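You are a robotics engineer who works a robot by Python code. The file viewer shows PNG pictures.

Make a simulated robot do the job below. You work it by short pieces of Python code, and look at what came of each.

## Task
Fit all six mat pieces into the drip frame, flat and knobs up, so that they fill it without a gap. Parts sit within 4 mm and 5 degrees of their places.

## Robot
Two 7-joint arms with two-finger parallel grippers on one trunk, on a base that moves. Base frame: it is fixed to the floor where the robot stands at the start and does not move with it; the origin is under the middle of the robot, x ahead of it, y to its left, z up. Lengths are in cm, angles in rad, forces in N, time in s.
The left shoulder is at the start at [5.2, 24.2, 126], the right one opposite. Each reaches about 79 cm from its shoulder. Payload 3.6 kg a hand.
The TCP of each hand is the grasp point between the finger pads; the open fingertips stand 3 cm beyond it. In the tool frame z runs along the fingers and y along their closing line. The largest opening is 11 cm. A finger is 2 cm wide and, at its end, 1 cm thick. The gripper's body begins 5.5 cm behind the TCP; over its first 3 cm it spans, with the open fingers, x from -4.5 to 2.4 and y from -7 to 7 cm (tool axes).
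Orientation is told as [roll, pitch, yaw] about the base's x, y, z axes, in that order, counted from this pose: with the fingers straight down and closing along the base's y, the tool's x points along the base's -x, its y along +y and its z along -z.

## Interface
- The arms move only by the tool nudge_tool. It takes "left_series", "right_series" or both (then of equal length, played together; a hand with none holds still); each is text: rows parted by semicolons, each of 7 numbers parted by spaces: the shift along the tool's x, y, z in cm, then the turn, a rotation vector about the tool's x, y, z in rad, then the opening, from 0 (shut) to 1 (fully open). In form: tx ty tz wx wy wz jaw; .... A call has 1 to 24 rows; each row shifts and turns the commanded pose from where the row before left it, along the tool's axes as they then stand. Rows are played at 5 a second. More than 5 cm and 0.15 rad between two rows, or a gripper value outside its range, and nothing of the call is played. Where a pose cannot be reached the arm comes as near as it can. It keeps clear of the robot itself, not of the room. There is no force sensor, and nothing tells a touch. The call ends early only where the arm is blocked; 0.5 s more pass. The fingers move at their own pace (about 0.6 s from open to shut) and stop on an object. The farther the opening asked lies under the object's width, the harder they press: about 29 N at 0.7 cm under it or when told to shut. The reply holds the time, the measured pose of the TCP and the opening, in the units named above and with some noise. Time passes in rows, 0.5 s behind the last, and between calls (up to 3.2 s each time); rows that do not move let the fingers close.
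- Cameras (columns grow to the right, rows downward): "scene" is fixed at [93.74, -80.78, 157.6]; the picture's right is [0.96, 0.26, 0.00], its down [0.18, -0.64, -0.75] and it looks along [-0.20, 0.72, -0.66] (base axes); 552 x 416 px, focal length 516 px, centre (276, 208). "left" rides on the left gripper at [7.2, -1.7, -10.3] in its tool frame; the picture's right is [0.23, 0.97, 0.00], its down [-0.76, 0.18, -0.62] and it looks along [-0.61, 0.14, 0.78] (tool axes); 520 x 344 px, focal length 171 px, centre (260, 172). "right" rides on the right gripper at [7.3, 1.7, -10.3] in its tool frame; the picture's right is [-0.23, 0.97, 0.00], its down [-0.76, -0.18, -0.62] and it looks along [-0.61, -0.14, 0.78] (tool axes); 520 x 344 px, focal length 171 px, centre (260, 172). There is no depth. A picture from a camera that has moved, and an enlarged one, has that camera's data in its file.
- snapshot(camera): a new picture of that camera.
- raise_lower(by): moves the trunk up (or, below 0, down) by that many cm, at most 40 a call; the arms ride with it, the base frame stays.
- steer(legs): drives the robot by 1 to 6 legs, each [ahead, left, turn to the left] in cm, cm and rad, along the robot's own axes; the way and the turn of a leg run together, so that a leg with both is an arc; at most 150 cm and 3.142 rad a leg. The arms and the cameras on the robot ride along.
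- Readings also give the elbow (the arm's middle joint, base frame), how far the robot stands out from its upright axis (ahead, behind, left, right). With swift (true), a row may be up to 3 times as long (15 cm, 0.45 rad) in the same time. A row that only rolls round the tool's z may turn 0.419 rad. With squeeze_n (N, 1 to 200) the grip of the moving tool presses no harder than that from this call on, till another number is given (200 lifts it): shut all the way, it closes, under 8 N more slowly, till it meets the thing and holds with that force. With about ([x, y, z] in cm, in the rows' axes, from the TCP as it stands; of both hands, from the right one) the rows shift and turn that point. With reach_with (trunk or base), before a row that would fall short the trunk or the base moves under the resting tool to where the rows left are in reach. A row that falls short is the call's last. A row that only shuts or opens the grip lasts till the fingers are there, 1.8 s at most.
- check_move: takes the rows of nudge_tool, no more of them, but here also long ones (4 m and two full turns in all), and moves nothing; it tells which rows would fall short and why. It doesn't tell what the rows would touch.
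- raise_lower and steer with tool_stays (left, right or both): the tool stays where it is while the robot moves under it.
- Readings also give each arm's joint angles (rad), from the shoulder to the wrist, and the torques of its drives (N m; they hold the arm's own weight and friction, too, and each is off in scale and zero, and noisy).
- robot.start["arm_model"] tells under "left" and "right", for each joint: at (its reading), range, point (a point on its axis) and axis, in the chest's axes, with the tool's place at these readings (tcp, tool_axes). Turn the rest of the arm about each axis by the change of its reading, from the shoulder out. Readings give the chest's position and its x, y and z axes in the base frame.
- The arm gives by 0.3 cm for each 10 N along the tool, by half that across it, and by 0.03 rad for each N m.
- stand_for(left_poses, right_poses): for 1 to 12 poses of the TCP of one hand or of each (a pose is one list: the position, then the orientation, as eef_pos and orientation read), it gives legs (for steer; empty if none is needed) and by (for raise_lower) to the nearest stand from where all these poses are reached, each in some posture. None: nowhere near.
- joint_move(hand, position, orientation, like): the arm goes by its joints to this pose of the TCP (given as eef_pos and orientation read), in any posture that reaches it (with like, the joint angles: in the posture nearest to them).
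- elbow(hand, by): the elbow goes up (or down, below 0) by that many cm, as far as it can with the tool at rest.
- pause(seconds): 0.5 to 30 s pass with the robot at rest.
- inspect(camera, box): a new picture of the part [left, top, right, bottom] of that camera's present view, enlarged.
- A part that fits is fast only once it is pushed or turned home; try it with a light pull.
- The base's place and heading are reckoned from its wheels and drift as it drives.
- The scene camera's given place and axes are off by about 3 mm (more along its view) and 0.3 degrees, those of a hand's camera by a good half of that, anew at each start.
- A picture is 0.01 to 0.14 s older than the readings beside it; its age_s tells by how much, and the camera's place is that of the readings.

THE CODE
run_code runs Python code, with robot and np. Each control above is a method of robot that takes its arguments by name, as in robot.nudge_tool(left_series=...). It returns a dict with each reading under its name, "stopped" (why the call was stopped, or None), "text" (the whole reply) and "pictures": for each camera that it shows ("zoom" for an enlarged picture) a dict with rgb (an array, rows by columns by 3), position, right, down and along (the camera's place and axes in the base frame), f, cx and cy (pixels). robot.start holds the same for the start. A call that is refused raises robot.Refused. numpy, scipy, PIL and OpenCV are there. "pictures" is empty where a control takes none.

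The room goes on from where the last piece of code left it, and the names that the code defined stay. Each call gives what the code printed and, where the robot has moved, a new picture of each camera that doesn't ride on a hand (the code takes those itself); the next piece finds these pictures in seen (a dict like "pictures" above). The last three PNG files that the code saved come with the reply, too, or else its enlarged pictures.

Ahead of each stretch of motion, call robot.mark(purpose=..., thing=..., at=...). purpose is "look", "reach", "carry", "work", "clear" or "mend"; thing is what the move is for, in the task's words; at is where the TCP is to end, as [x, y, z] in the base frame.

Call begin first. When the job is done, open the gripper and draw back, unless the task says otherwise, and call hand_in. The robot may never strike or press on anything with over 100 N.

Request:
begin()

```text
The code runs in /workdir/runs/start0.
time_s: 0.0
left_eef_pos: [41.31, 16.2, 109.96]
left_orientation: [-0.001, -0.001, 0.0]
left_finger_gap: 11.01
left_joint angles: [1.688, 0.733, -1.504, 2.009, 2.292, -2.009, 1.946]
left_joint torques: [11.88, -0.38, 4.76, -0.14, 0.0, 0.0, 0.02]
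left_elbow: [29.91, 42.86, 126.87]
right_eef_pos: [37.49, -17.36, 110.18]
right_orientation: [-0.001, 0.003, 0.0]
right_finger_gap: 10.97
right_joint angles: [1.765, 0.819, -1.578, 2.182, -2.1, 1.934, -2.407]
right_joint torques: [12.86, -2.15, 6.54, -1.06, 0.07, 0.01, -0.06]
right_elbow: [28.48, -45.04, 128.51]
trunk travel left (down, up): [-37.5, 38.8]
robot x, y, heading: [0.16, 0.18, 0.0]
stands out: [47.0, 27.0, 49.1, 51.2]
chest position: [3.23, -0.02, 126.32]
chest axes: [[0.996, 0.0, -0.0891], [0.0, 1.0, 0.0], [0.0891, 0.0, 0.996]]
at 0 s; pictures: scene
```

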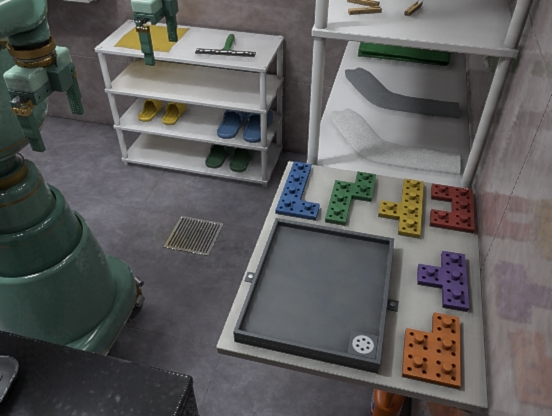

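```python
import numpy as np, cv2
from PIL import Image
print(robot.start.keys())
print(robot.start['arm_model'])
p=robot.start['pictures']['scene']
print({k:v for k,v in p.items() if k!='rgb'})
r=robot.inspect(camera='scene',box=[210,150,500,410])
z=r['pictures']['zoom'];print({k:v for k,v in z.items() if k!='rgb'}, z['rgb'].shape)
print(r['text'])
```

```text
dict_keys(['stopped', 'text', 'time_s', 'left_eef_pos', 'left_orientation', 'left_finger_gap', 'left_joint angles', 'left_joint torques', 'left_elbow', 'right_eef_pos', 'right_orientation', 'right_finger_gap', 'right_joint angles', 'right_joint torques', 'right_elbow', 'trunk travel left (down, up)', 'robot x, y, heading', 'stands out', 'chest position', 'chest axes', 'pictures', 'arm_model'])
{'left': {'at': [1.68756, 0.73217, -1.50535, 2.00852, 2.29197, -2.00835, 1.94587], 'range': [[-1.15192, 2.96706], [-0.40143, 2.56563], [-2.56563, 2.56563], [0.03491, 2.51327], [-2.86234, 2.86234], [-2.86234, 2.86234], [-3.00197, 3.00197]], 'point': [[1.94, 17.37, 0.02], [1.94, 24.17, 0.02], [8.85, 30.43, 0.84], [26.89, 42.87, 3.15], [32.23, 34.91, 4.41], [37.72, 16.2, 6.22], [38.21, 16.2, 0.75]], 'axis': [[0.0, -1.0, 0.0], [-0.1169, 0.0, 0.9931], [-0.7386, -0.6685, -0.0869], [0.1601, -0.0487, -0.9859], [-0.2801, 0.9555, -0.0926], [-0.8472, 0.3165, 0.4267], [-0.0888, -0.0002, 0.9961]], 'slides': [False, False, False, False, False, False, False], 'tcp': [39.4, 16.2, -12.7], 'tool_axes': [[-0.9961, -0.0009, -0.0888], [-0.0009, 1.0, 0.0001], [0.0888, 0.0002, -0.9961]]}, 'right': {'at': [1.764, 0.81943, -1.57708, 2.18114, -2.09928, 1.93435, -2.40733], 'range': [[-1.15192, 2.96706], [-0.40143, 2.56563], [-2.56563, 2.56563], [0.03491, 2.51327], [-2.86234, 2.86234], [-2.86234, 2.86234], [-3.00197, 3.00197]], 'point': [[1.94, -17.37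, 0.02], [1.94, -24.17, 0.02], [8.21, -31.01, 1.25], [24.93, -44.98, 4.51], [29.62, -36.57, 5.37], [33.63, -17.41, 6.06], [34.11, -17.41, 0.58]], 'axis': [[0.0, -1.0, 0.0], [0.1925, 0.0, -0.9813], [0.6699, -0.7307, 0.1314], [-0.1879, 0.0043, 0.9822], [0.2045, 0.9782, 0.0348], [-0.534, 0.6425, -0.5496], [0.0885, 0.0, -0.9961]], 'slides': [False, False, False, False, False, False, False], 'tcp': [35.31, -17.41, -12.87], 'tool_axes': [[-0.9961, -0.0006, -0.0885], [-0.0006, 1.0, 0.0], [0.0885, 0.0, -0.9961]]}}
{'position': array([ 93.74, -80.78, 157.6 ]), 'right': array([0.9647, 0.2633, 0.    ]), 'down': array([ 0.1751, -0.6413, -0.7471]), 'along': array([-0.1967,  0.7207, -0.6647]), 'f': 515.9, 'cx': 276.0, 'cy': 208.0, 'age_s': 0.047}
{'position': array([ 93.74, -80.78, 157.6 ]), 'right': array([0.9647, 0.2633, 0.    ]), 'down': array([ 0.1751, -0.6413, -0.7471]), 'along': array([-0.1967,  0.7207, -0.6647]), 'f': 825.4, 'cx': 149.6, 'cy': 92.8, 'age_s': 0.047} (416, 552, 3)
1.60 times; it has an f, cx and cy of its own
at 0 s; pictures: 002_zoom.png
```

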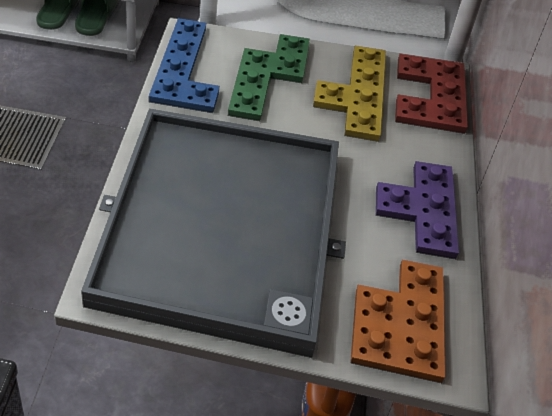

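```python
Z={}
def zoom(name,box,cam='scene'):
    r=robot.inspect(camera=cam,box=box)
    z=r['pictures']['zoom'];Z[name]=z
    im=cv2.resize(z['rgb'],None,fx=2,fy=2,interpolation=cv2.INTER_CUBIC)
    Image.fromarray(im).save(name+'.png')
    print(name,z['f'],z['cx'],z['cy'],z['rgb'].shape)
    return z
zoom('a',[270,155,385,241]);zoom('b',[370,165,485,251]);zoom('c',[380,245,490,328])
```

```text
a 2476.3 28.8 256.0 (416, 552, 3)
b 2476.3 -451.2 208.0 (416, 552, 3)
c 2585.7 -520.9 -185.4 (416, 552, 3)
at 0 s; pictures: a.png, b.png, c.png
```

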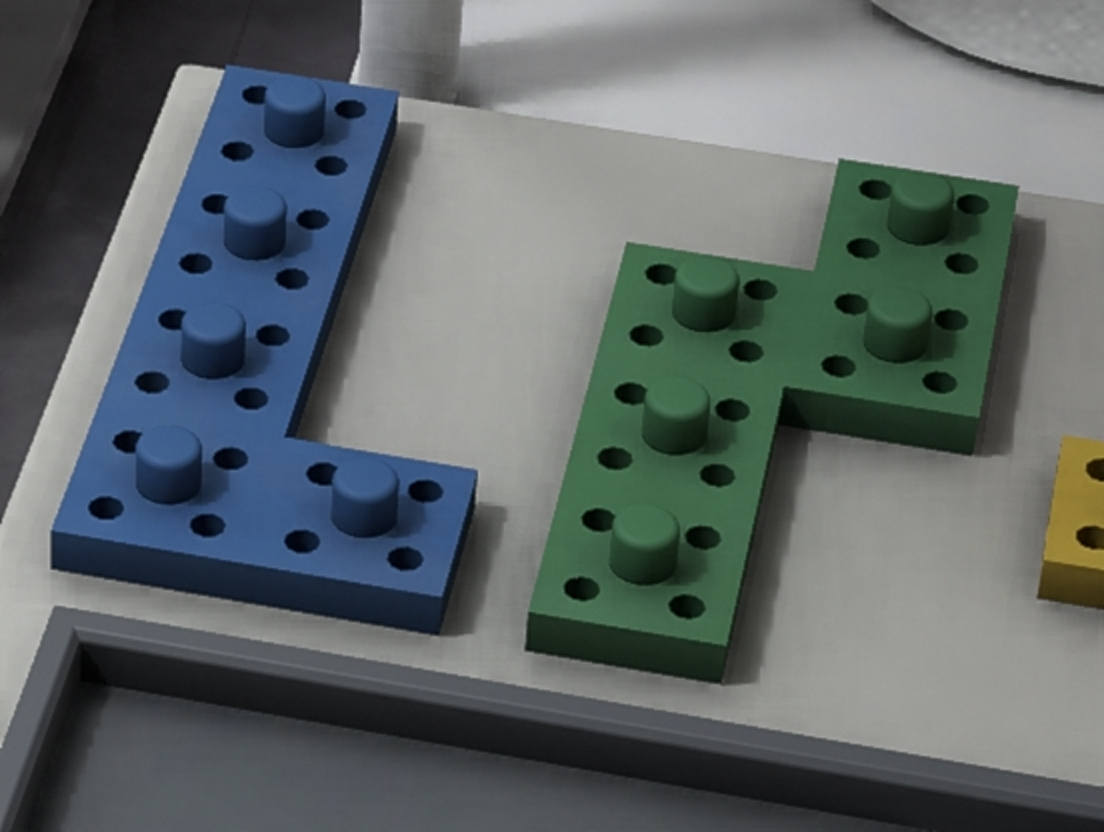

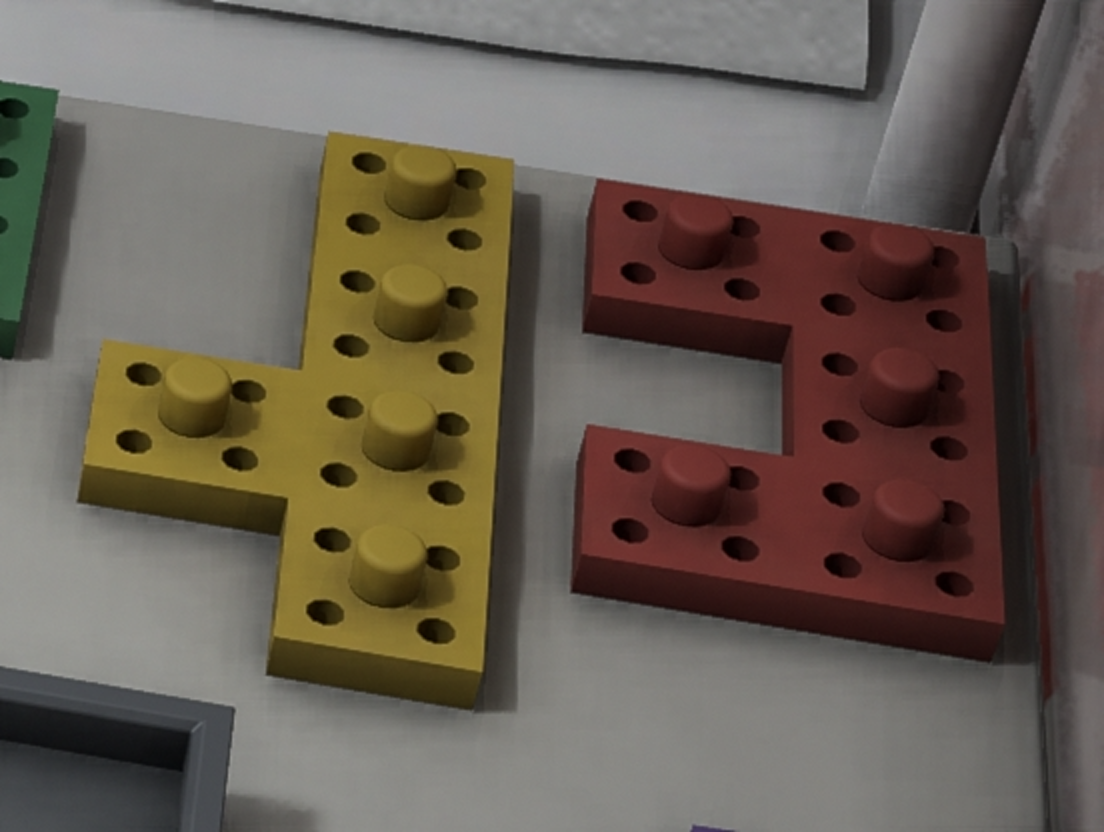

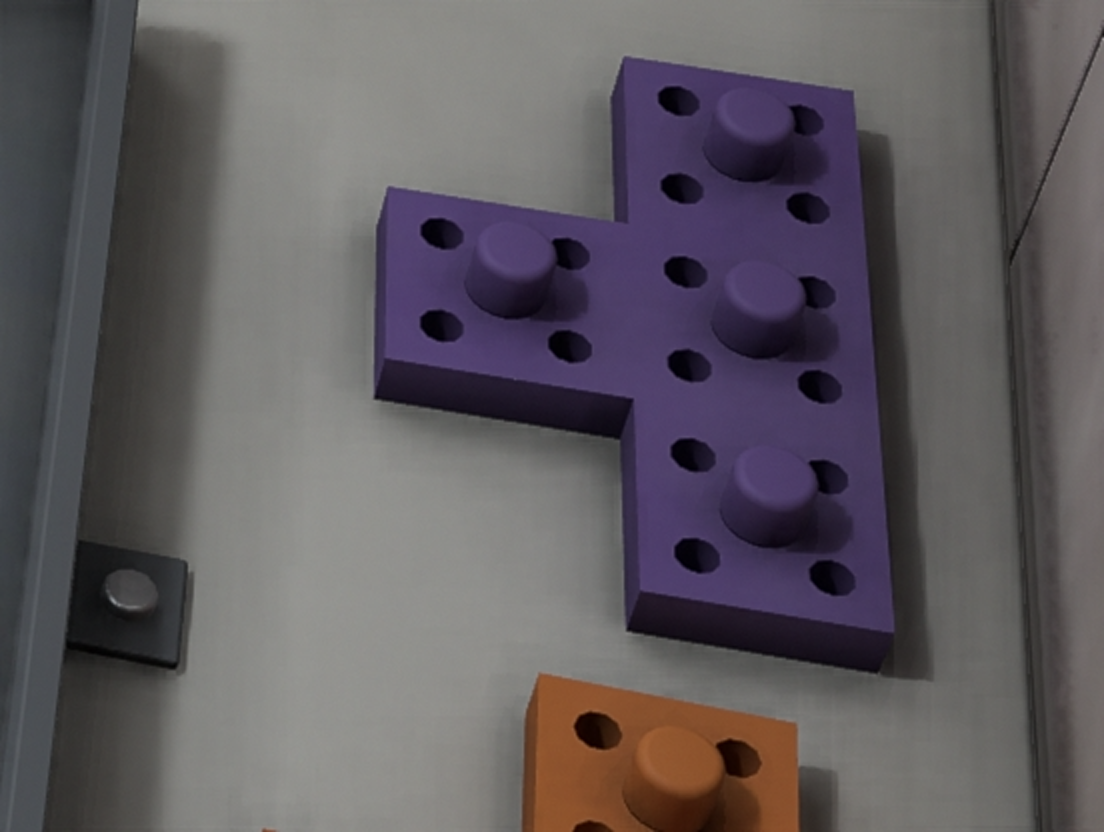

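```python
zoom('d',[375,305,490,391]);zoom('e',[215,295,330,381]);zoom('f',[315,295,430,381])
```

```text
d 2476.3 -475.2 -464.0 (416, 552, 3)
e 2476.3 292.8 -416.0 (416, 552, 3)
f 2476.3 -187.2 -416.0 (416, 552, 3)
at 0 s; pictures: d.png, e.png, f.png
```

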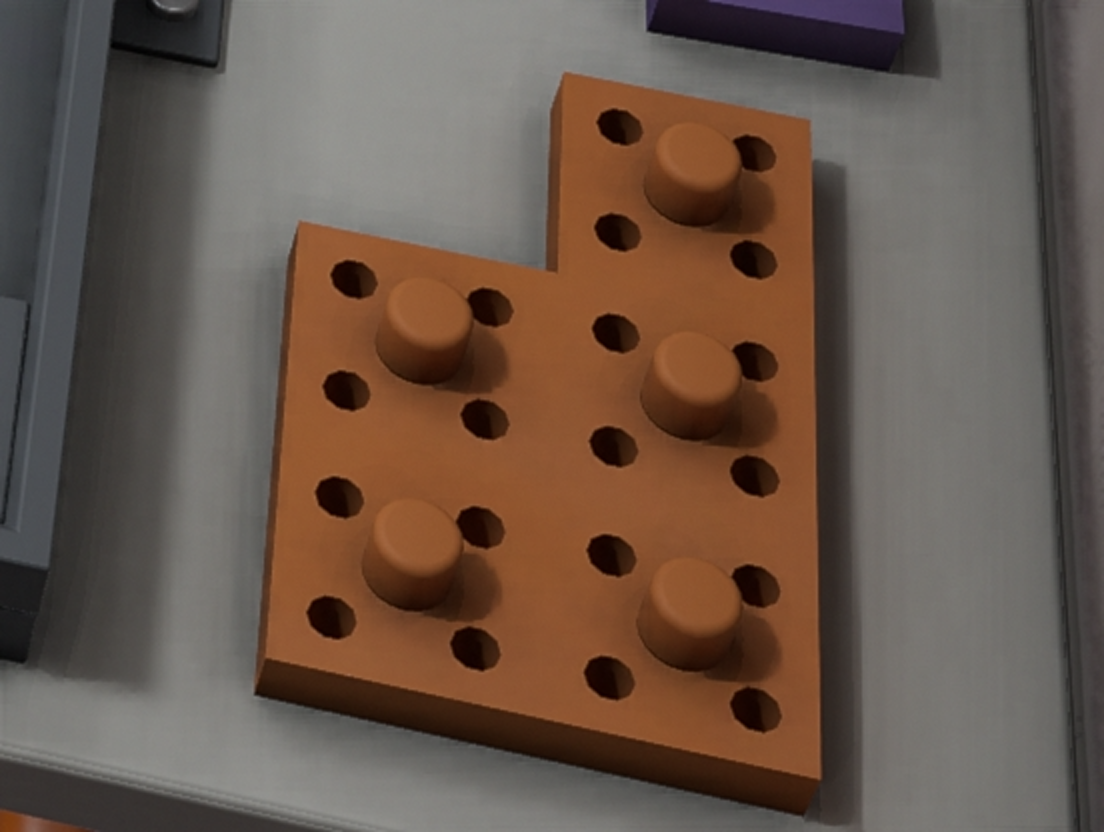

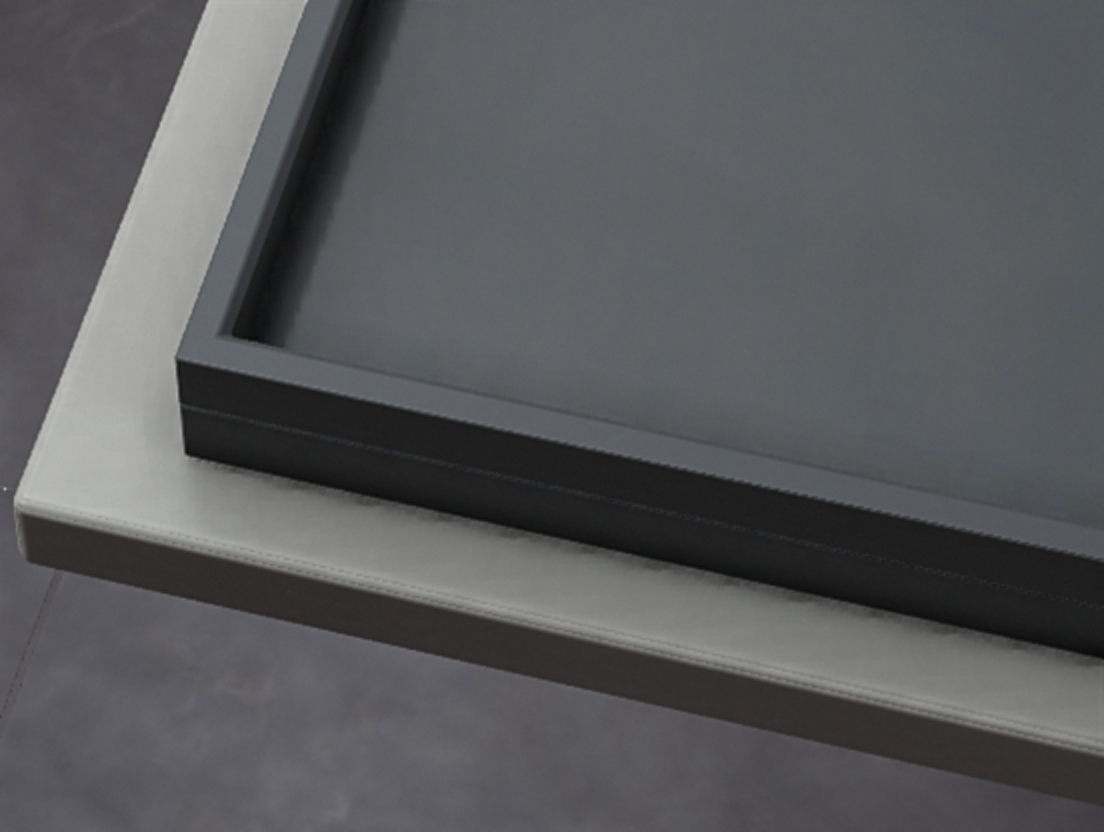

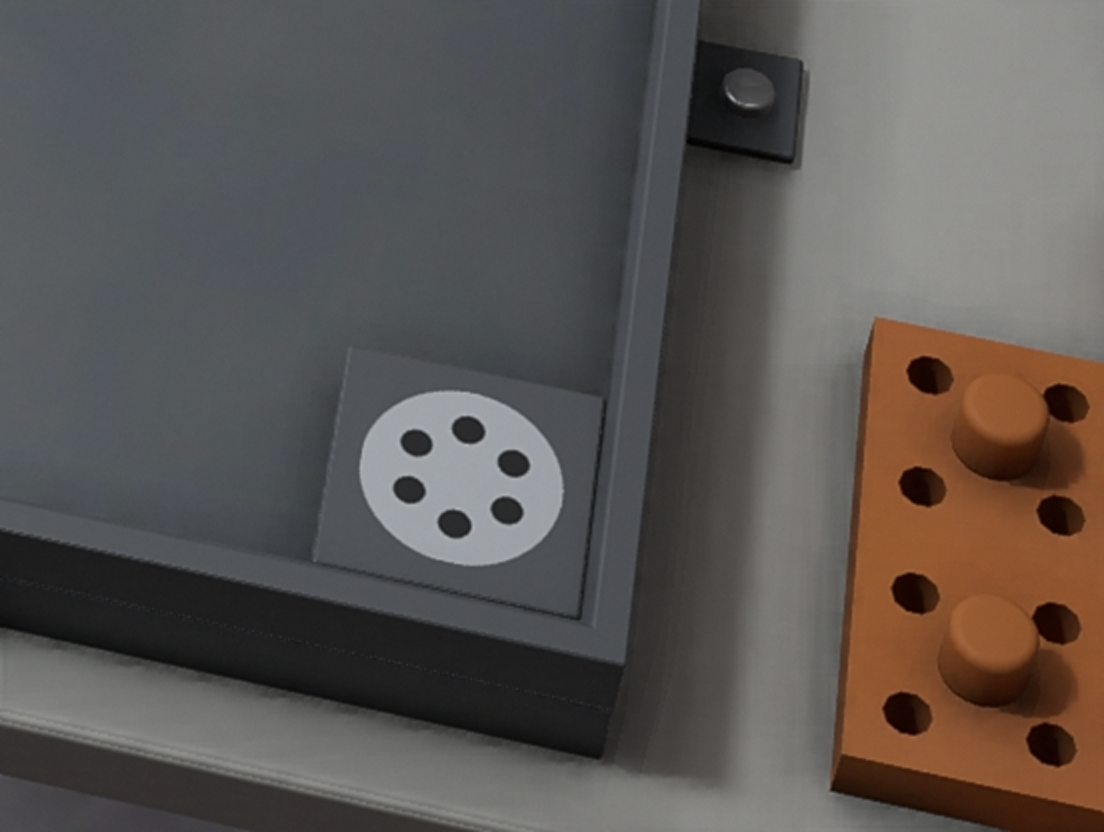

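```python
S0={}
for c in ['left','right']:
    r=robot.snapshot(camera=c);S0[c]=r['pictures'][c]
    print({k:v for k,v in S0[c].items() if k!='rgb'})
    Image.fromarray(cv2.resize(S0[c]['rgb'],None,fx=2,fy=2,interpolation=cv2.INTER_CUBIC)).save(c+'.png')
Image.fromarray(cv2.resize(p['rgb'],None,fx=2,fy=2,interpolation=cv2.INTER_CUBIC)).save('sc.png')
```

```text
{'position': array([ 34.28,  14.51, 120.25]), 'right': array([-2.284e-01,  9.736e-01,  7.000e-04]), 'down': array([0.7624, 0.1784, 0.6221]), 'along': array([ 0.6055,  0.1426, -0.7829]), 'f': 171.2, 'cx': 260.0, 'cy': 172.0, 'age_s': 0.04}
{'position': array([ 30.09, -15.71, 120.62]), 'right': array([ 0.2262,  0.9741, -0.0011]), 'down': array([ 0.7624, -0.1763,  0.6227]), 'along': array([ 0.6063, -0.1416, -0.7824]), 'f': 171.2, 'cx': 260.0, 'cy': 172.0, 'age_s': 0.025}
at 0 s; pictures: left.png, right.png, sc.png
```

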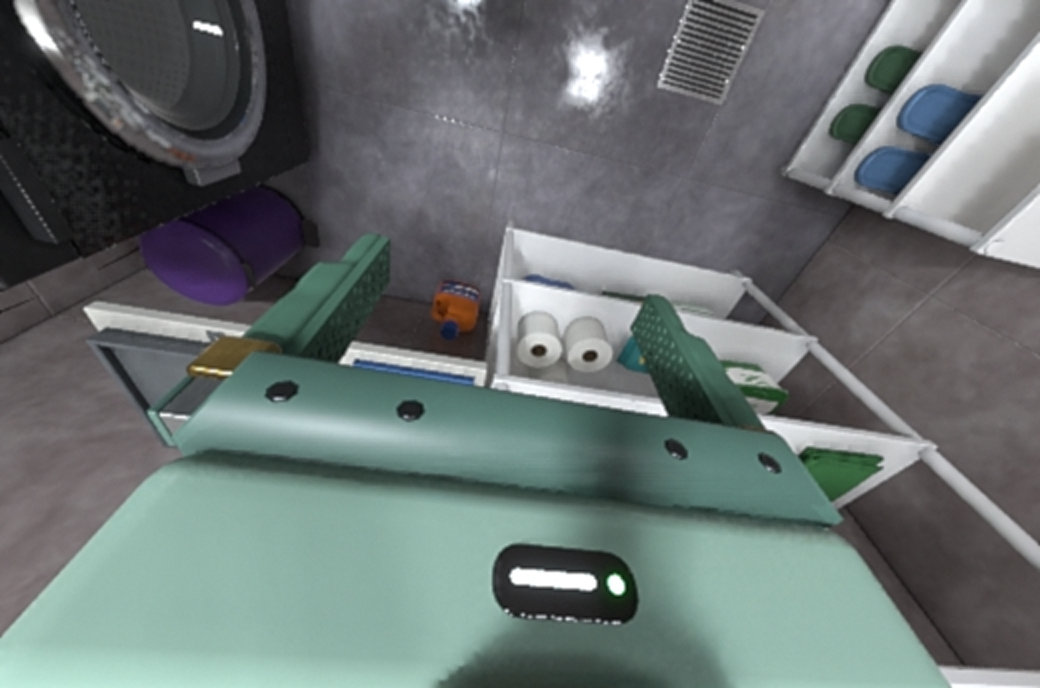

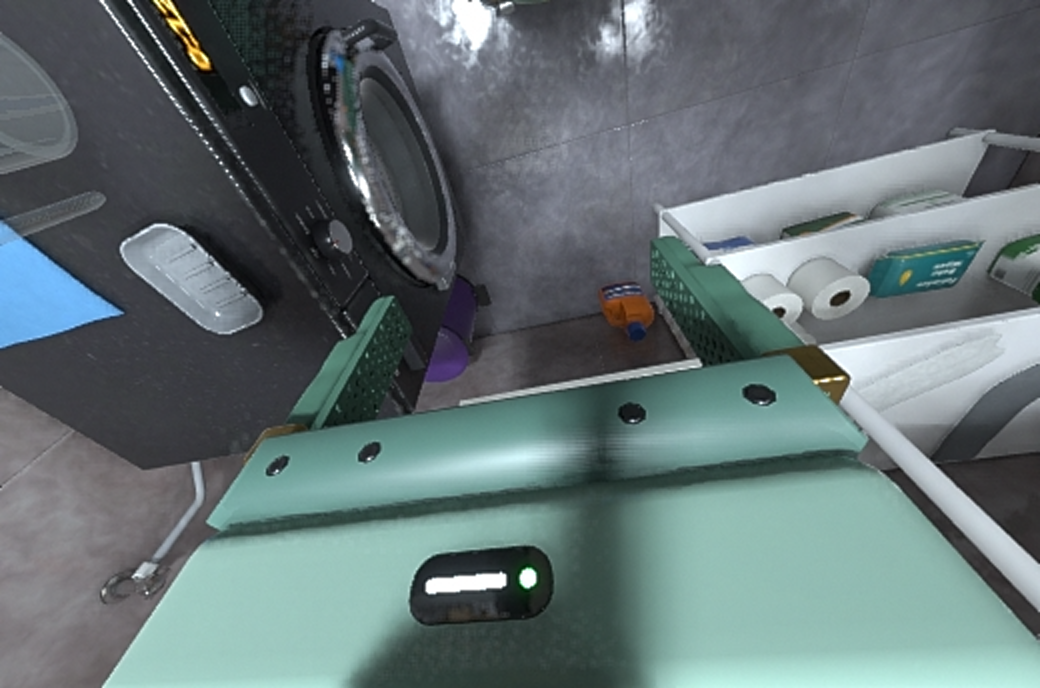

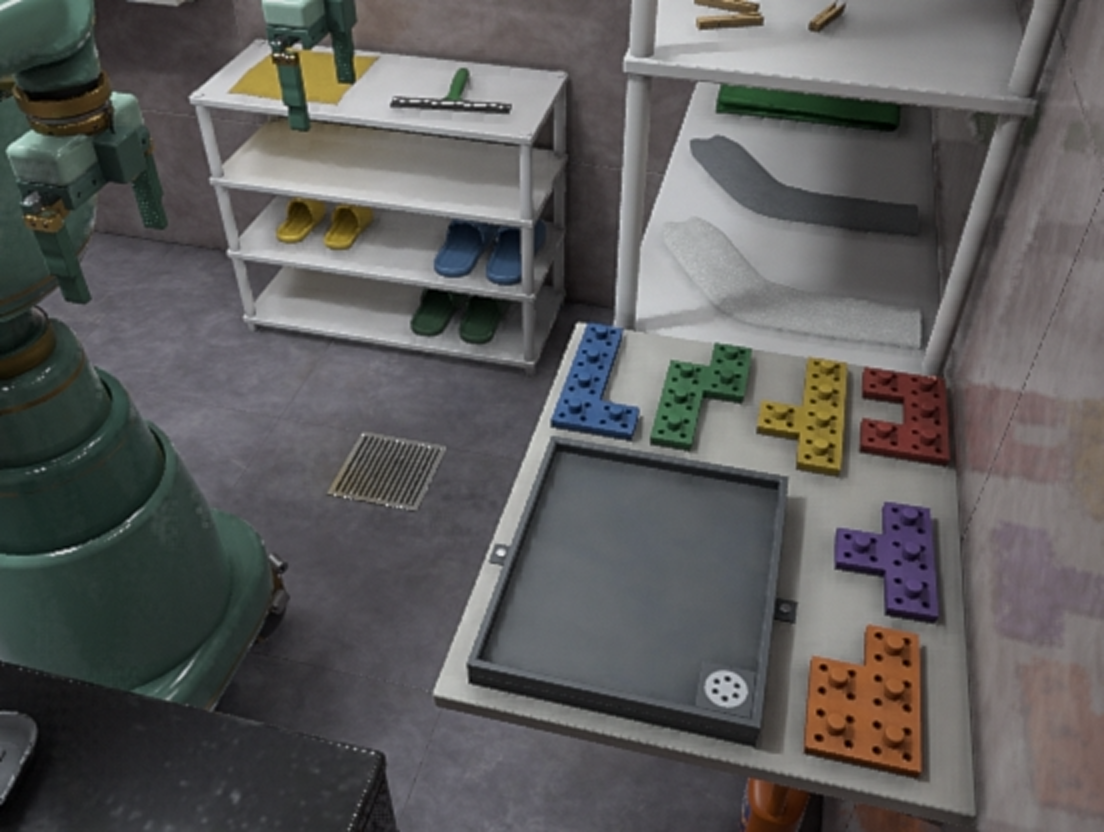

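```python
zoom('l1',[35,140,125,200],'left');zoom('l2',[165,155,255,215],'left');zoom('r1',[220,150,370,230],'right')
```

```text
l1 981.4 1292.0 183.5 (344, 520, 3)
l2 981.4 546.7 97.5 (344, 520, 3)
r1 593.4 138.7 109.6 (344, 520, 3)
at 0 s; pictures: l1.png, l2.png, r1.png
```

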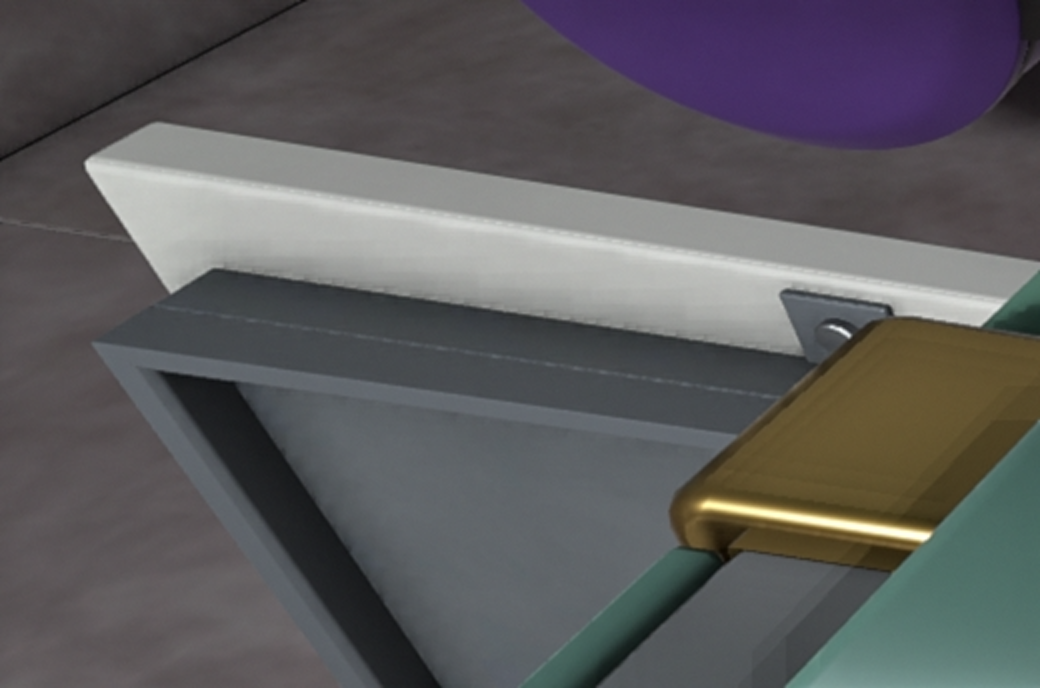

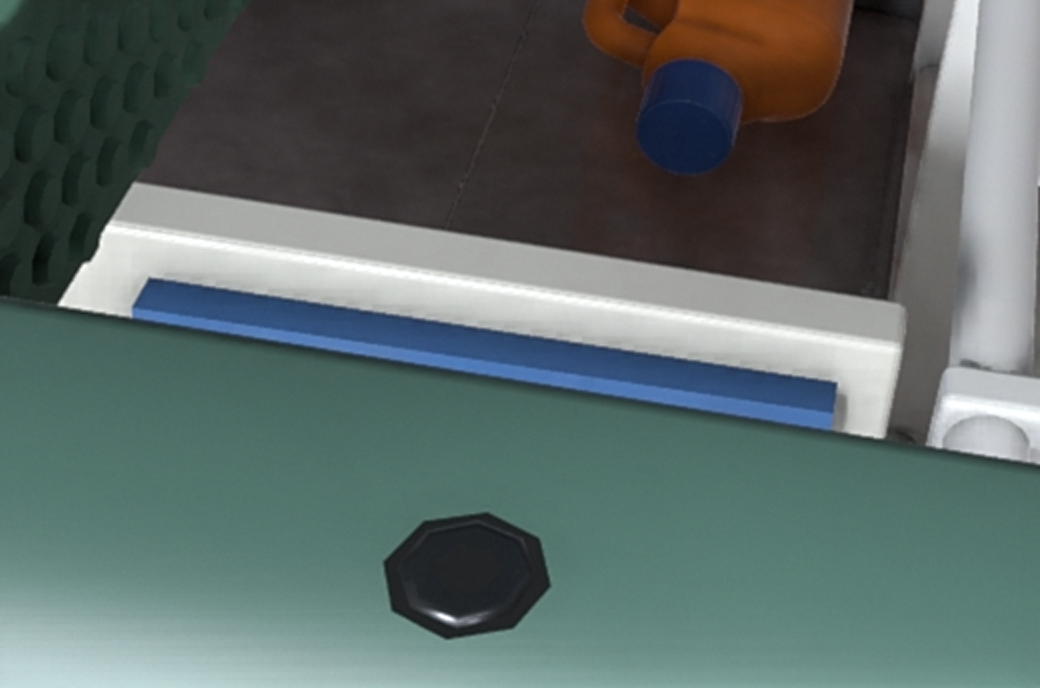

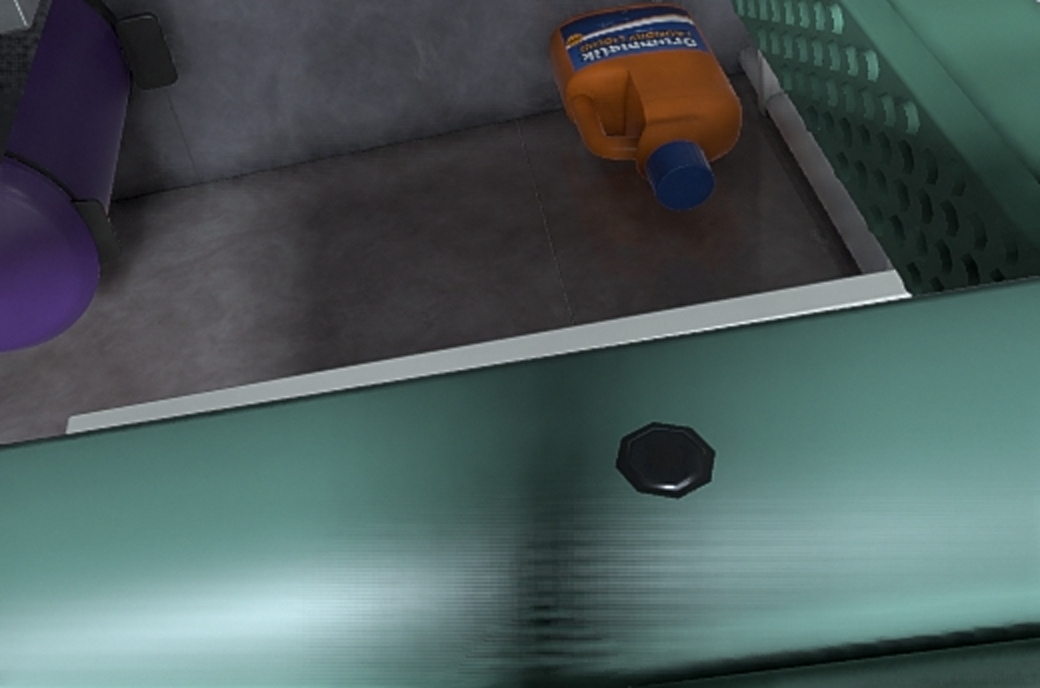

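```python
def ray(c,u,v,s=1):
    u=u/s;v=v/s
    d=np.array(c['along'])+np.array(c['right'])*(u-c['cx'])/c['f']+np.array(c['down'])*(v-c['cy'])/c['f']
    return np.array(c['position'],float),d/np.linalg.norm(d)
def tri(*rs):
    A=np.zeros((3,3));b=np.zeros(3)
    for o,d in rs:
        M=np.eye(3)-np.outer(d,d);A+=M;b+=M@o
    x=np.linalg.solve(A,b)
    return x,[round(float(np.linalg.norm(np.cross(x-o,d))),2) for o,d in rs]
def onz(c,u,v,z,s=1):
    o,d=ray(c,u,v,s);return o+d*(z-o[2])/d[2]
def proj(c,P):
    P=np.asarray(P,float)-np.array(c['position'])
    w=P@np.array(c['along'])
    return np.stack([c['cx']+c['f']*(P@np.array(c['right']))/w,c['cy']+c['f']*(P@np.array(c['down']))/w],-1)
np.set_printoptions(precision=2,suppress=True,linewidth=150)
R=lambda n,u,v:ray(Z[n],u,v,2)
print('table corner',tri(R('e',14,498),R('l1',85,163)))
print('frame top',tri(R('e',176,358),R('l1',92,343)))
print('frame bot',tri(R('e',186,455),R('l1',215,268)))
print('frame mid',tri(R('e',181,405),R('l1',156,305)))
print('blue bot',tri(R('a',52,568),R('l2',149,279)))
print('blue top',tri(R('a',52,531),R('l2',133,305)))
print('blue top far',tri(R('a',226,65),R('l2',835,411)))
print('table far',tri(R('a',178,65),R('l2',901,346)))
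```

```text
table corner (array([ 70.98, -35.6 ,  82.14]), [0.0, 0.0])
frame top (array([ 73.6 , -34.05,  85.16]), [0.03, 0.03])
frame bot (array([ 73.61, -34.05,  82.24]), [0.03, 0.03])
frame mid (array([ 73.6 , -34.02,  83.71]), [0.03, 0.03])
blue bot (array([71.8 , -1.32, 82.46]), [0.14, 0.14])
blue top (array([71.77, -1.31, 83.53]), [0.18, 0.18])
blue top far (array([71.4 , 16.4 , 83.66]), [0.24, 0.24])
table far (array([69.86, 17.77, 82.4 ]), [0.21, 0.21])
at 0 s; pictures: none, as the robot has not moved
```

```python
corn={'blue':('a',[(226,65),(398,92),(286,436),(478,470),(442,596),(52,531)]),
'green':('a',[(839,158),(1018,185),(978,417),(782,387),(726,645),(528,612),(627,241),(814,270)]),
'yellow':('b',[(329,131),(514,159),(483,673),(274,637),(287,497),(83,464),(103,340),(301,369)]),
'red':('b',[(597,179),(985,238),(1004,624),(577,556),(587,425),(794,456),(792,325),(589,295)]),
'purple':('c',[(625,57),(854,91),(894,632),(639,591),(633,399),(385,358),(388,186),(628,223)]),
'orange':('d',[(565,72),(810,120),(821,779),(265,658),(299,221),(557,272)])}
for k,(n,pts) in corn.items():
    P=np.array([onz(Z[n],u,v,83.5,2) for u,v in pts])
    print(k);print(P[:,:2].T);print(np.linalg.norm(P-np.roll(P,-1,0),axis=1))
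zoom('g',[255,205,345,273]);zoom('h',[340,215,430,283]);zoom('i',[330,310,410,370])
```

```text
blue
[[71.45 75.84 76.17 80.65 80.74 71.86]
 [16.92 16.96  3.47  3.46 -0.89 -1.09]]
[ 4.4  13.5   4.48  4.36  8.88 18.02]
green
[[86.83 91.19 91.37 86.85 87.05 82.67 82.41 86.91]
 [17.17 17.25  8.31  8.18 -0.81 -0.91 12.59 12.67]]
[ 4.36  8.94  4.52  9.    4.38 13.5   4.5   4.5 ]
yellow
[[ 97.68 102.04 102.4   98.01  97.88  93.4   93.34  97.8 ]
 [ 17.32  17.39  -0.61  -0.67   3.89   3.79   8.15   8.32]]
[ 4.36 18.01  4.39  4.56  4.48  4.36  4.47  9.  ]
red
[[103.99 112.87 113.11 104.16 104.17 108.67 108.55 104.  ]
 [ 17.14  17.28   3.86   3.63   8.08   8.23  12.85  12.72]]
[ 8.88 13.42  8.96  4.45  4.51  4.62  4.55  4.42]
purple
[[106.87 111.23 111.9  107.52 107.28 102.8  102.58 107.06]
 [ -4.03  -3.79 -17.18 -17.44 -12.93 -13.13  -8.74  -8.5 ]]
[ 4.36 13.4   4.39  4.52  4.49  4.4   4.49  4.47]
orange
[[105.9  110.24 110.51 101.62 101.46 105.95]
 [-19.74 -19.67 -33.06 -33.24 -24.34 -24.23]]
[ 4.34 13.4   8.89  8.9   4.49  4.48]
g 3156.1 129.2 18.4 (416, 552, 3)
h 3156.1 -390.8 -42.8 (416, 552, 3)
i 3559.7 -372.6 -702.8 (416, 552, 3)
at 0 s; pictures: g.png, h.png, i.png
```

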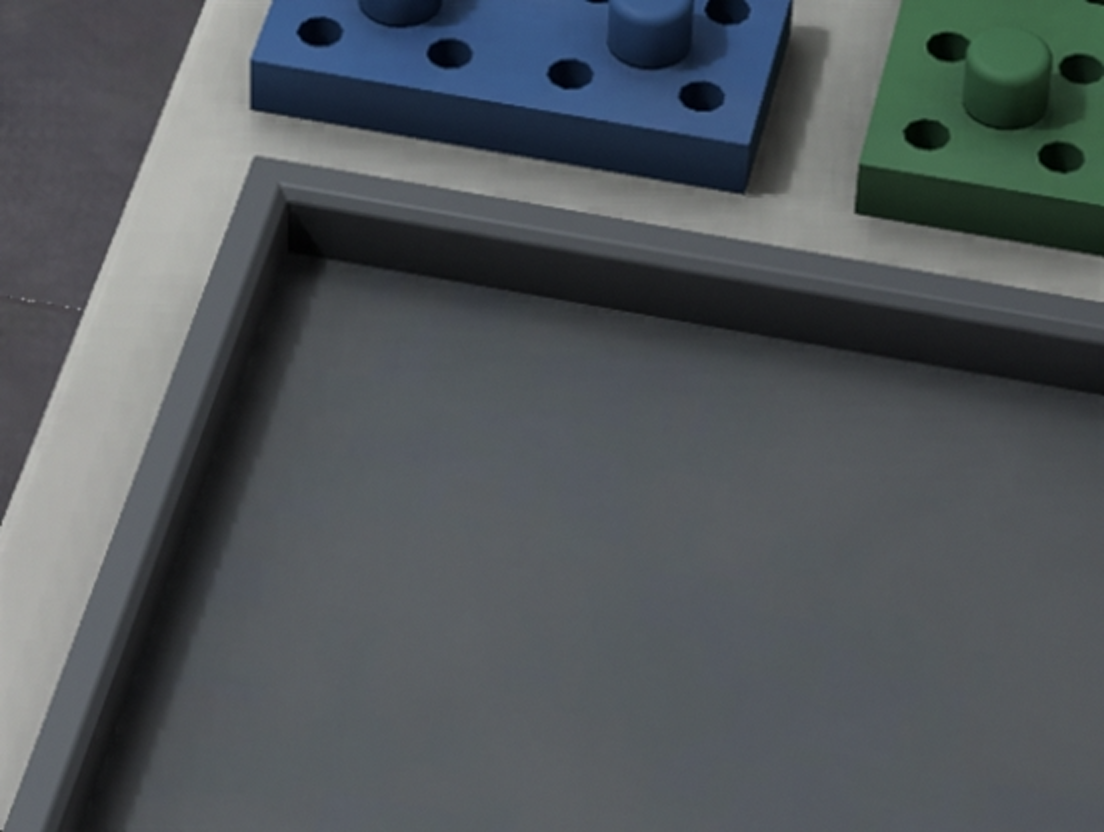

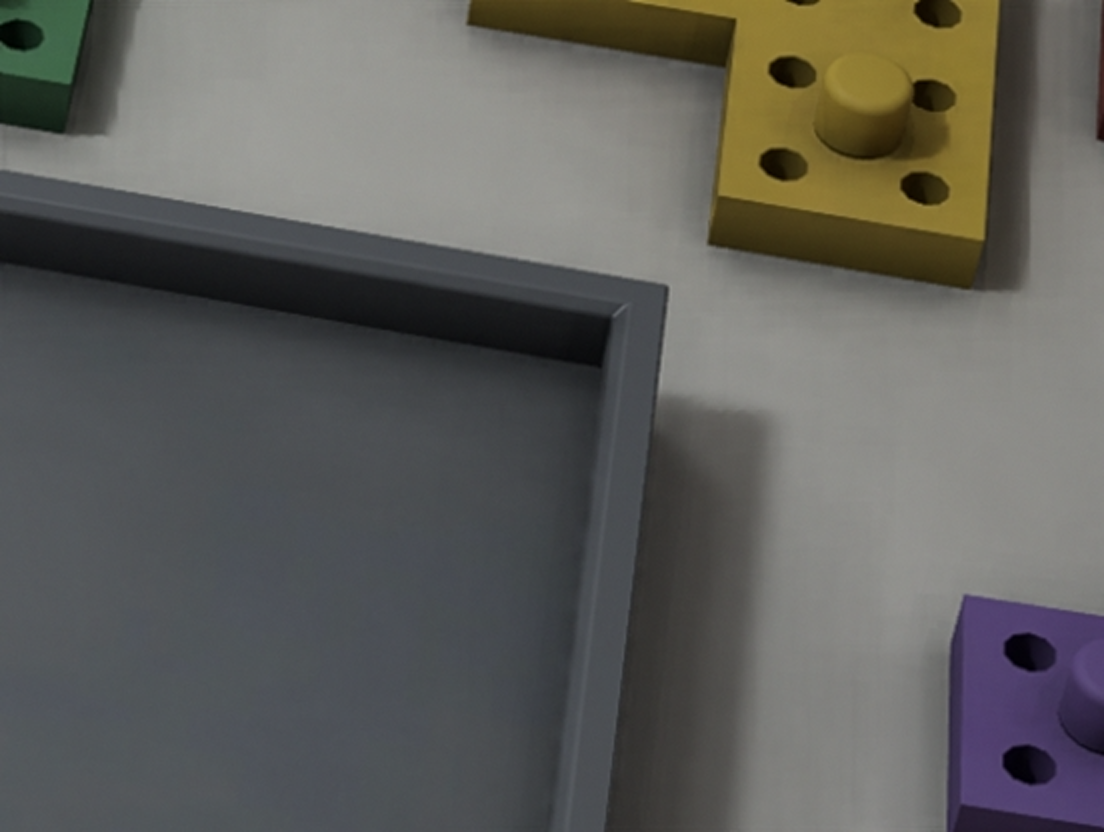

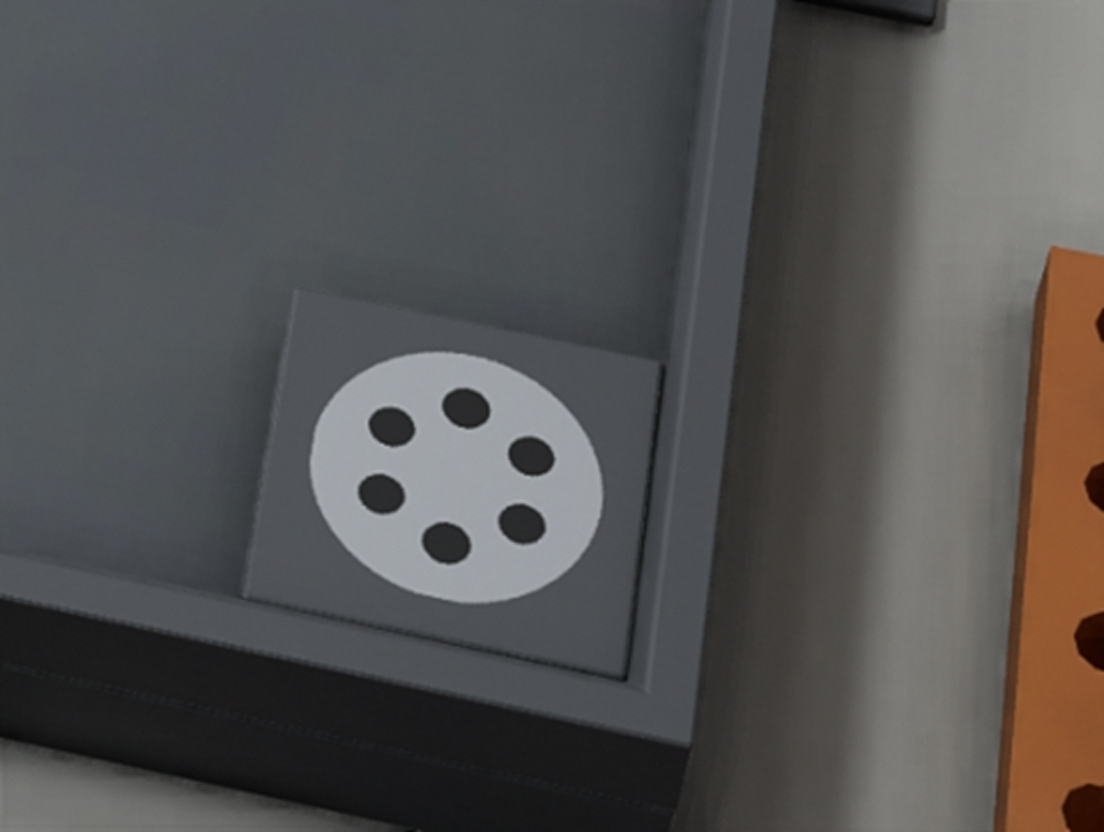

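```python
zr=85.22
O=np.array([onz(Z['g'],255,155,zr,2),onz(Z['h'],668,286,zr,2),onz(Z['i'],692,744,zr,2),onz(Z['e'],176,358,zr,2)])
print(O,np.linalg.norm(O-np.roll(O,-1,0),axis=1))
I=np.array([onz(Z['g'],279,185,zr,2),onz(Z['h'],627,305,zr,2),onz(Z['i'],648,691,zr,2),onz(Z['e'],217,337,zr,2)])
print(I,np.linalg.norm(I-np.roll(I,-1,0),axis=1))
for z in (83.6,83.7,83.8,83.9): print(z,onz(Z['g'],289,251,z,2),onz(Z['h'],602,366,z,2))
for z in (85.2,85.0,84.9): print(z,onz(Z['g'],288,203,z,2),onz(Z['h'],611,318,z,2))
for z in (85.2,85.0,84.9): print(z,np.array([onz(Z['i'],u,v,z,2) for u,v in [(295,290),(663,362),(626,678),(245,596)]]))
# cells (i along +x, j along +y)
cells={'blue':[(0,0),(1,0),(0,1),(0,2),(0,3)],
'green':[(0,0),(0,1),(0,2),(1,2),(1,3)],
'yellow':[(1,0),(1,1),(1,2),(1,3),(0,1)],
'red':[(0,0),(1,0),(1,1),(1,2),(0,2)],
'purple':[(1,0),(1,1),(1,2),(0,1)],
'orange':[(0,0),(1,0),(0,1),(1,1),(1,2)]}
def rot(c,k):
    for _ in range(k%4): c=[(-y,x) for x,y in c]
    return c
board={(i,j) for i in range(5) for j in range(6)}-{(4,0)}
sols=[]
def solve(free,left,pl):
    if not left: sols.append(dict(pl));return
    t=min(free)
    for n in left:
        for k in range(4):
            c=rot(cells[n],k);m=min(c)
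            cc=[(x-m[0]+t[0],y-m[1]+t[1]) for x,y in c]
            if all(q in free for q in cc):
                pl[n]=(k,cc);solve(free-set(cc),[l for l in left if l!=n],pl);del pl[n]
solve(board,list(cells),{})
for s in sols:
    print({n:v[0] for n,v in s.items()})
    for j in range(5,-1,-1):
        print(' '.join(next((n[0] for n,v in s.items() if (i,j) in v[1]),'#') for i in range(5)))
```

```text
[[ 73.06  -5.22  85.22]
 [ 97.33  -4.85  85.22]
 [ 97.88 -33.61  85.22]
 [ 73.64 -34.07  85.22]] [24.28 28.76 24.24 28.86]
[[ 73.64  -5.83  85.22]
 [ 96.73  -5.46  85.22]
 [ 97.31 -33.05  85.22]
 [ 74.19 -33.47  85.22]] [23.1  27.6  23.12 27.65]
83.6 [73.78 -5.69 83.6 ] [96.55 -5.3  83.6 ]
83.7 [73.81 -5.79 83.7 ] [96.55 -5.4  83.7 ]
83.8 [73.84 -5.89 83.8 ] [96.54 -5.5  83.8 ]
83.9 [73.87 -5.99 83.9 ] [96.54 -5.6  83.9 ]
85.2 [73.9  -6.19 85.2 ] [96.52 -5.81 85.2 ]
85.0 [73.84 -5.99 85.  ] [96.52 -5.6  85.  ]
84.9 [73.82 -5.88 84.9 ] [96.53 -5.5  84.9 ]
85.2 [[ 92.53 -28.67  85.2 ]
 [ 96.94 -28.53  85.2 ]
 [ 97.05 -32.94  85.2 ]
 [ 92.64 -33.02  85.2 ]]
85.0 [[ 92.53 -28.53  85.  ]
 [ 96.95 -28.39  85.  ]
 [ 97.06 -32.81  85.  ]
 [ 92.64 -32.89  85.  ]]
84.9 [[ 92.53 -28.46  84.9 ]
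 [ 96.95 -28.31  84.9 ]
 [ 97.06 -32.74  84.9 ]
 [ 92.63 -32.82  84.9 ]]
{'yellow': 3, 'orange': 2, 'blue': 3, 'purple': 1, 'red': 3, 'green': 2}
b b b b g
b p p p g
o o p g g
o o r g r
o y r r r
y y y y #
at 0 s; pictures: none, as the robot has not moved
```

```python
P0=robot.start['pictures']['scene'];L0=S0['left'];R0=S0['right']
print('table back',onz(P0,950,378,82.25,2),onz(P0,974,812,82.25,2),onz(Z['b'],1015,243,82.25,2),onz(Z['c'],1030,800,82.25,2),onz(Z['c'],990,20,82.25,2))
print('washer corner',[onz(P0,384,755,z,2) for z in (80,85,90)],[onz(P0,0,661,z,2) for z in (85,)])
print('washer from right',[onz(R0,u,v,85,2) for u,v in [(145,468),(400,410),(110,0)]])
print('washer door', [onz(L0,u,v,40,2) for u,v in [(265,100),(240,150),(258,0)]])
print('shelf corner 3',tri(ray(P0,625,325,2),ray(L0,497,382,2)))
for x in (72,74,76):
    o,d=ray(P0,628,62,2);print('upper shelf',o+d*(x-o[0])/d[0])
for y in (18,20,22):
    o,d=ray(P0,628,62,2);print('upper shelf',o+d*(y-o[1])/d[1])
    o,d=ray(P0,1035,105,2);print('upper shelf r',o+d*(y-o[1])/d[1])
print('base front',onz(P0,288,590,5,2),onz(P0,262,545,20,2))
zoom('grip',[0,20,160,160]);zoom('shelf',[290,0,552,200]);zoom('base',[0,140,280,400])
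for pos,ori in [([106.2,5.9,87],[0,0,0]),([74,5.7,87],[0,0,0])]:
    print(robot.stand_for(right_poses=[pos+ori]))
```

```text
table back [113.72  19.25  82.25] [114.73 -34.67  82.25] [113.88  18.93  82.25] [114.47 -19.24  82.25] [114.17   0.27  82.25]
washer corner [array([ 68.48, -40.95,  80.  ]), array([ 70.11, -43.52,  85.  ]), array([ 71.74, -46.09,  90.  ])] [array([ 35.87, -43.92,  85.  ])]
washer from right [array([ 70.77, -97.27,  85.  ]), array([ 66.36, -43.53,  85.  ]), array([ 19.19, -44.35,  85.  ])]
washer door [array([ 49.48, -31.91,  40.  ]), array([ 59.73, -38.8 ,  40.  ]), array([ 35.1 , -30.02,  40.  ])]
shelf corner 3 (array([74.8 , 20.55, 80.37]), [0.96, 0.96])
upper shelf [ 72.    31.61 109.8 ]
upper shelf [ 74.    21.27 114.19]
upper shelf [ 76.    10.93 118.59]
upper shelf [ 74.63  18.   115.58]
upper shelf r [112.99  18.   115.74]
upper shelf [ 74.25  20.   114.73]
upper shelf r [113.38  20.   114.9 ]
upper shelf [ 73.86  22.   113.88]
upper shelf r [113.77  22.   114.05]
base front [13.84 24.44  5.  ] [12.8  22.05 20.  ]
grip 1533.0 820.1 558.6 (416, 552, 3)
shelf 1073.1 -22.1 432.6 (416, 552, 3)
base 825.4 441.6 108.8 (416, 552, 3)
{'stopped': None, 'text': 'legs: [[45.0, 7.5, 0.0], [0.0, 0.0, 0.262]]\nby: -20.0', 'legs': [[45.0, 7.5, 0.0], [0.0, 0.0, 0.262]], 'by': -20.0, 'pictures': {}}
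{'stopped': None, 'text': 'legs: [[22.5, 15.0, 0.0]]\nby: -10.0', 'legs': [[22.5, 15.0, 0.0]], 'by': -10.0, 'pictures': {}}
at 0 s; pictures: scene, grip.png, shelf.png, base.png
```

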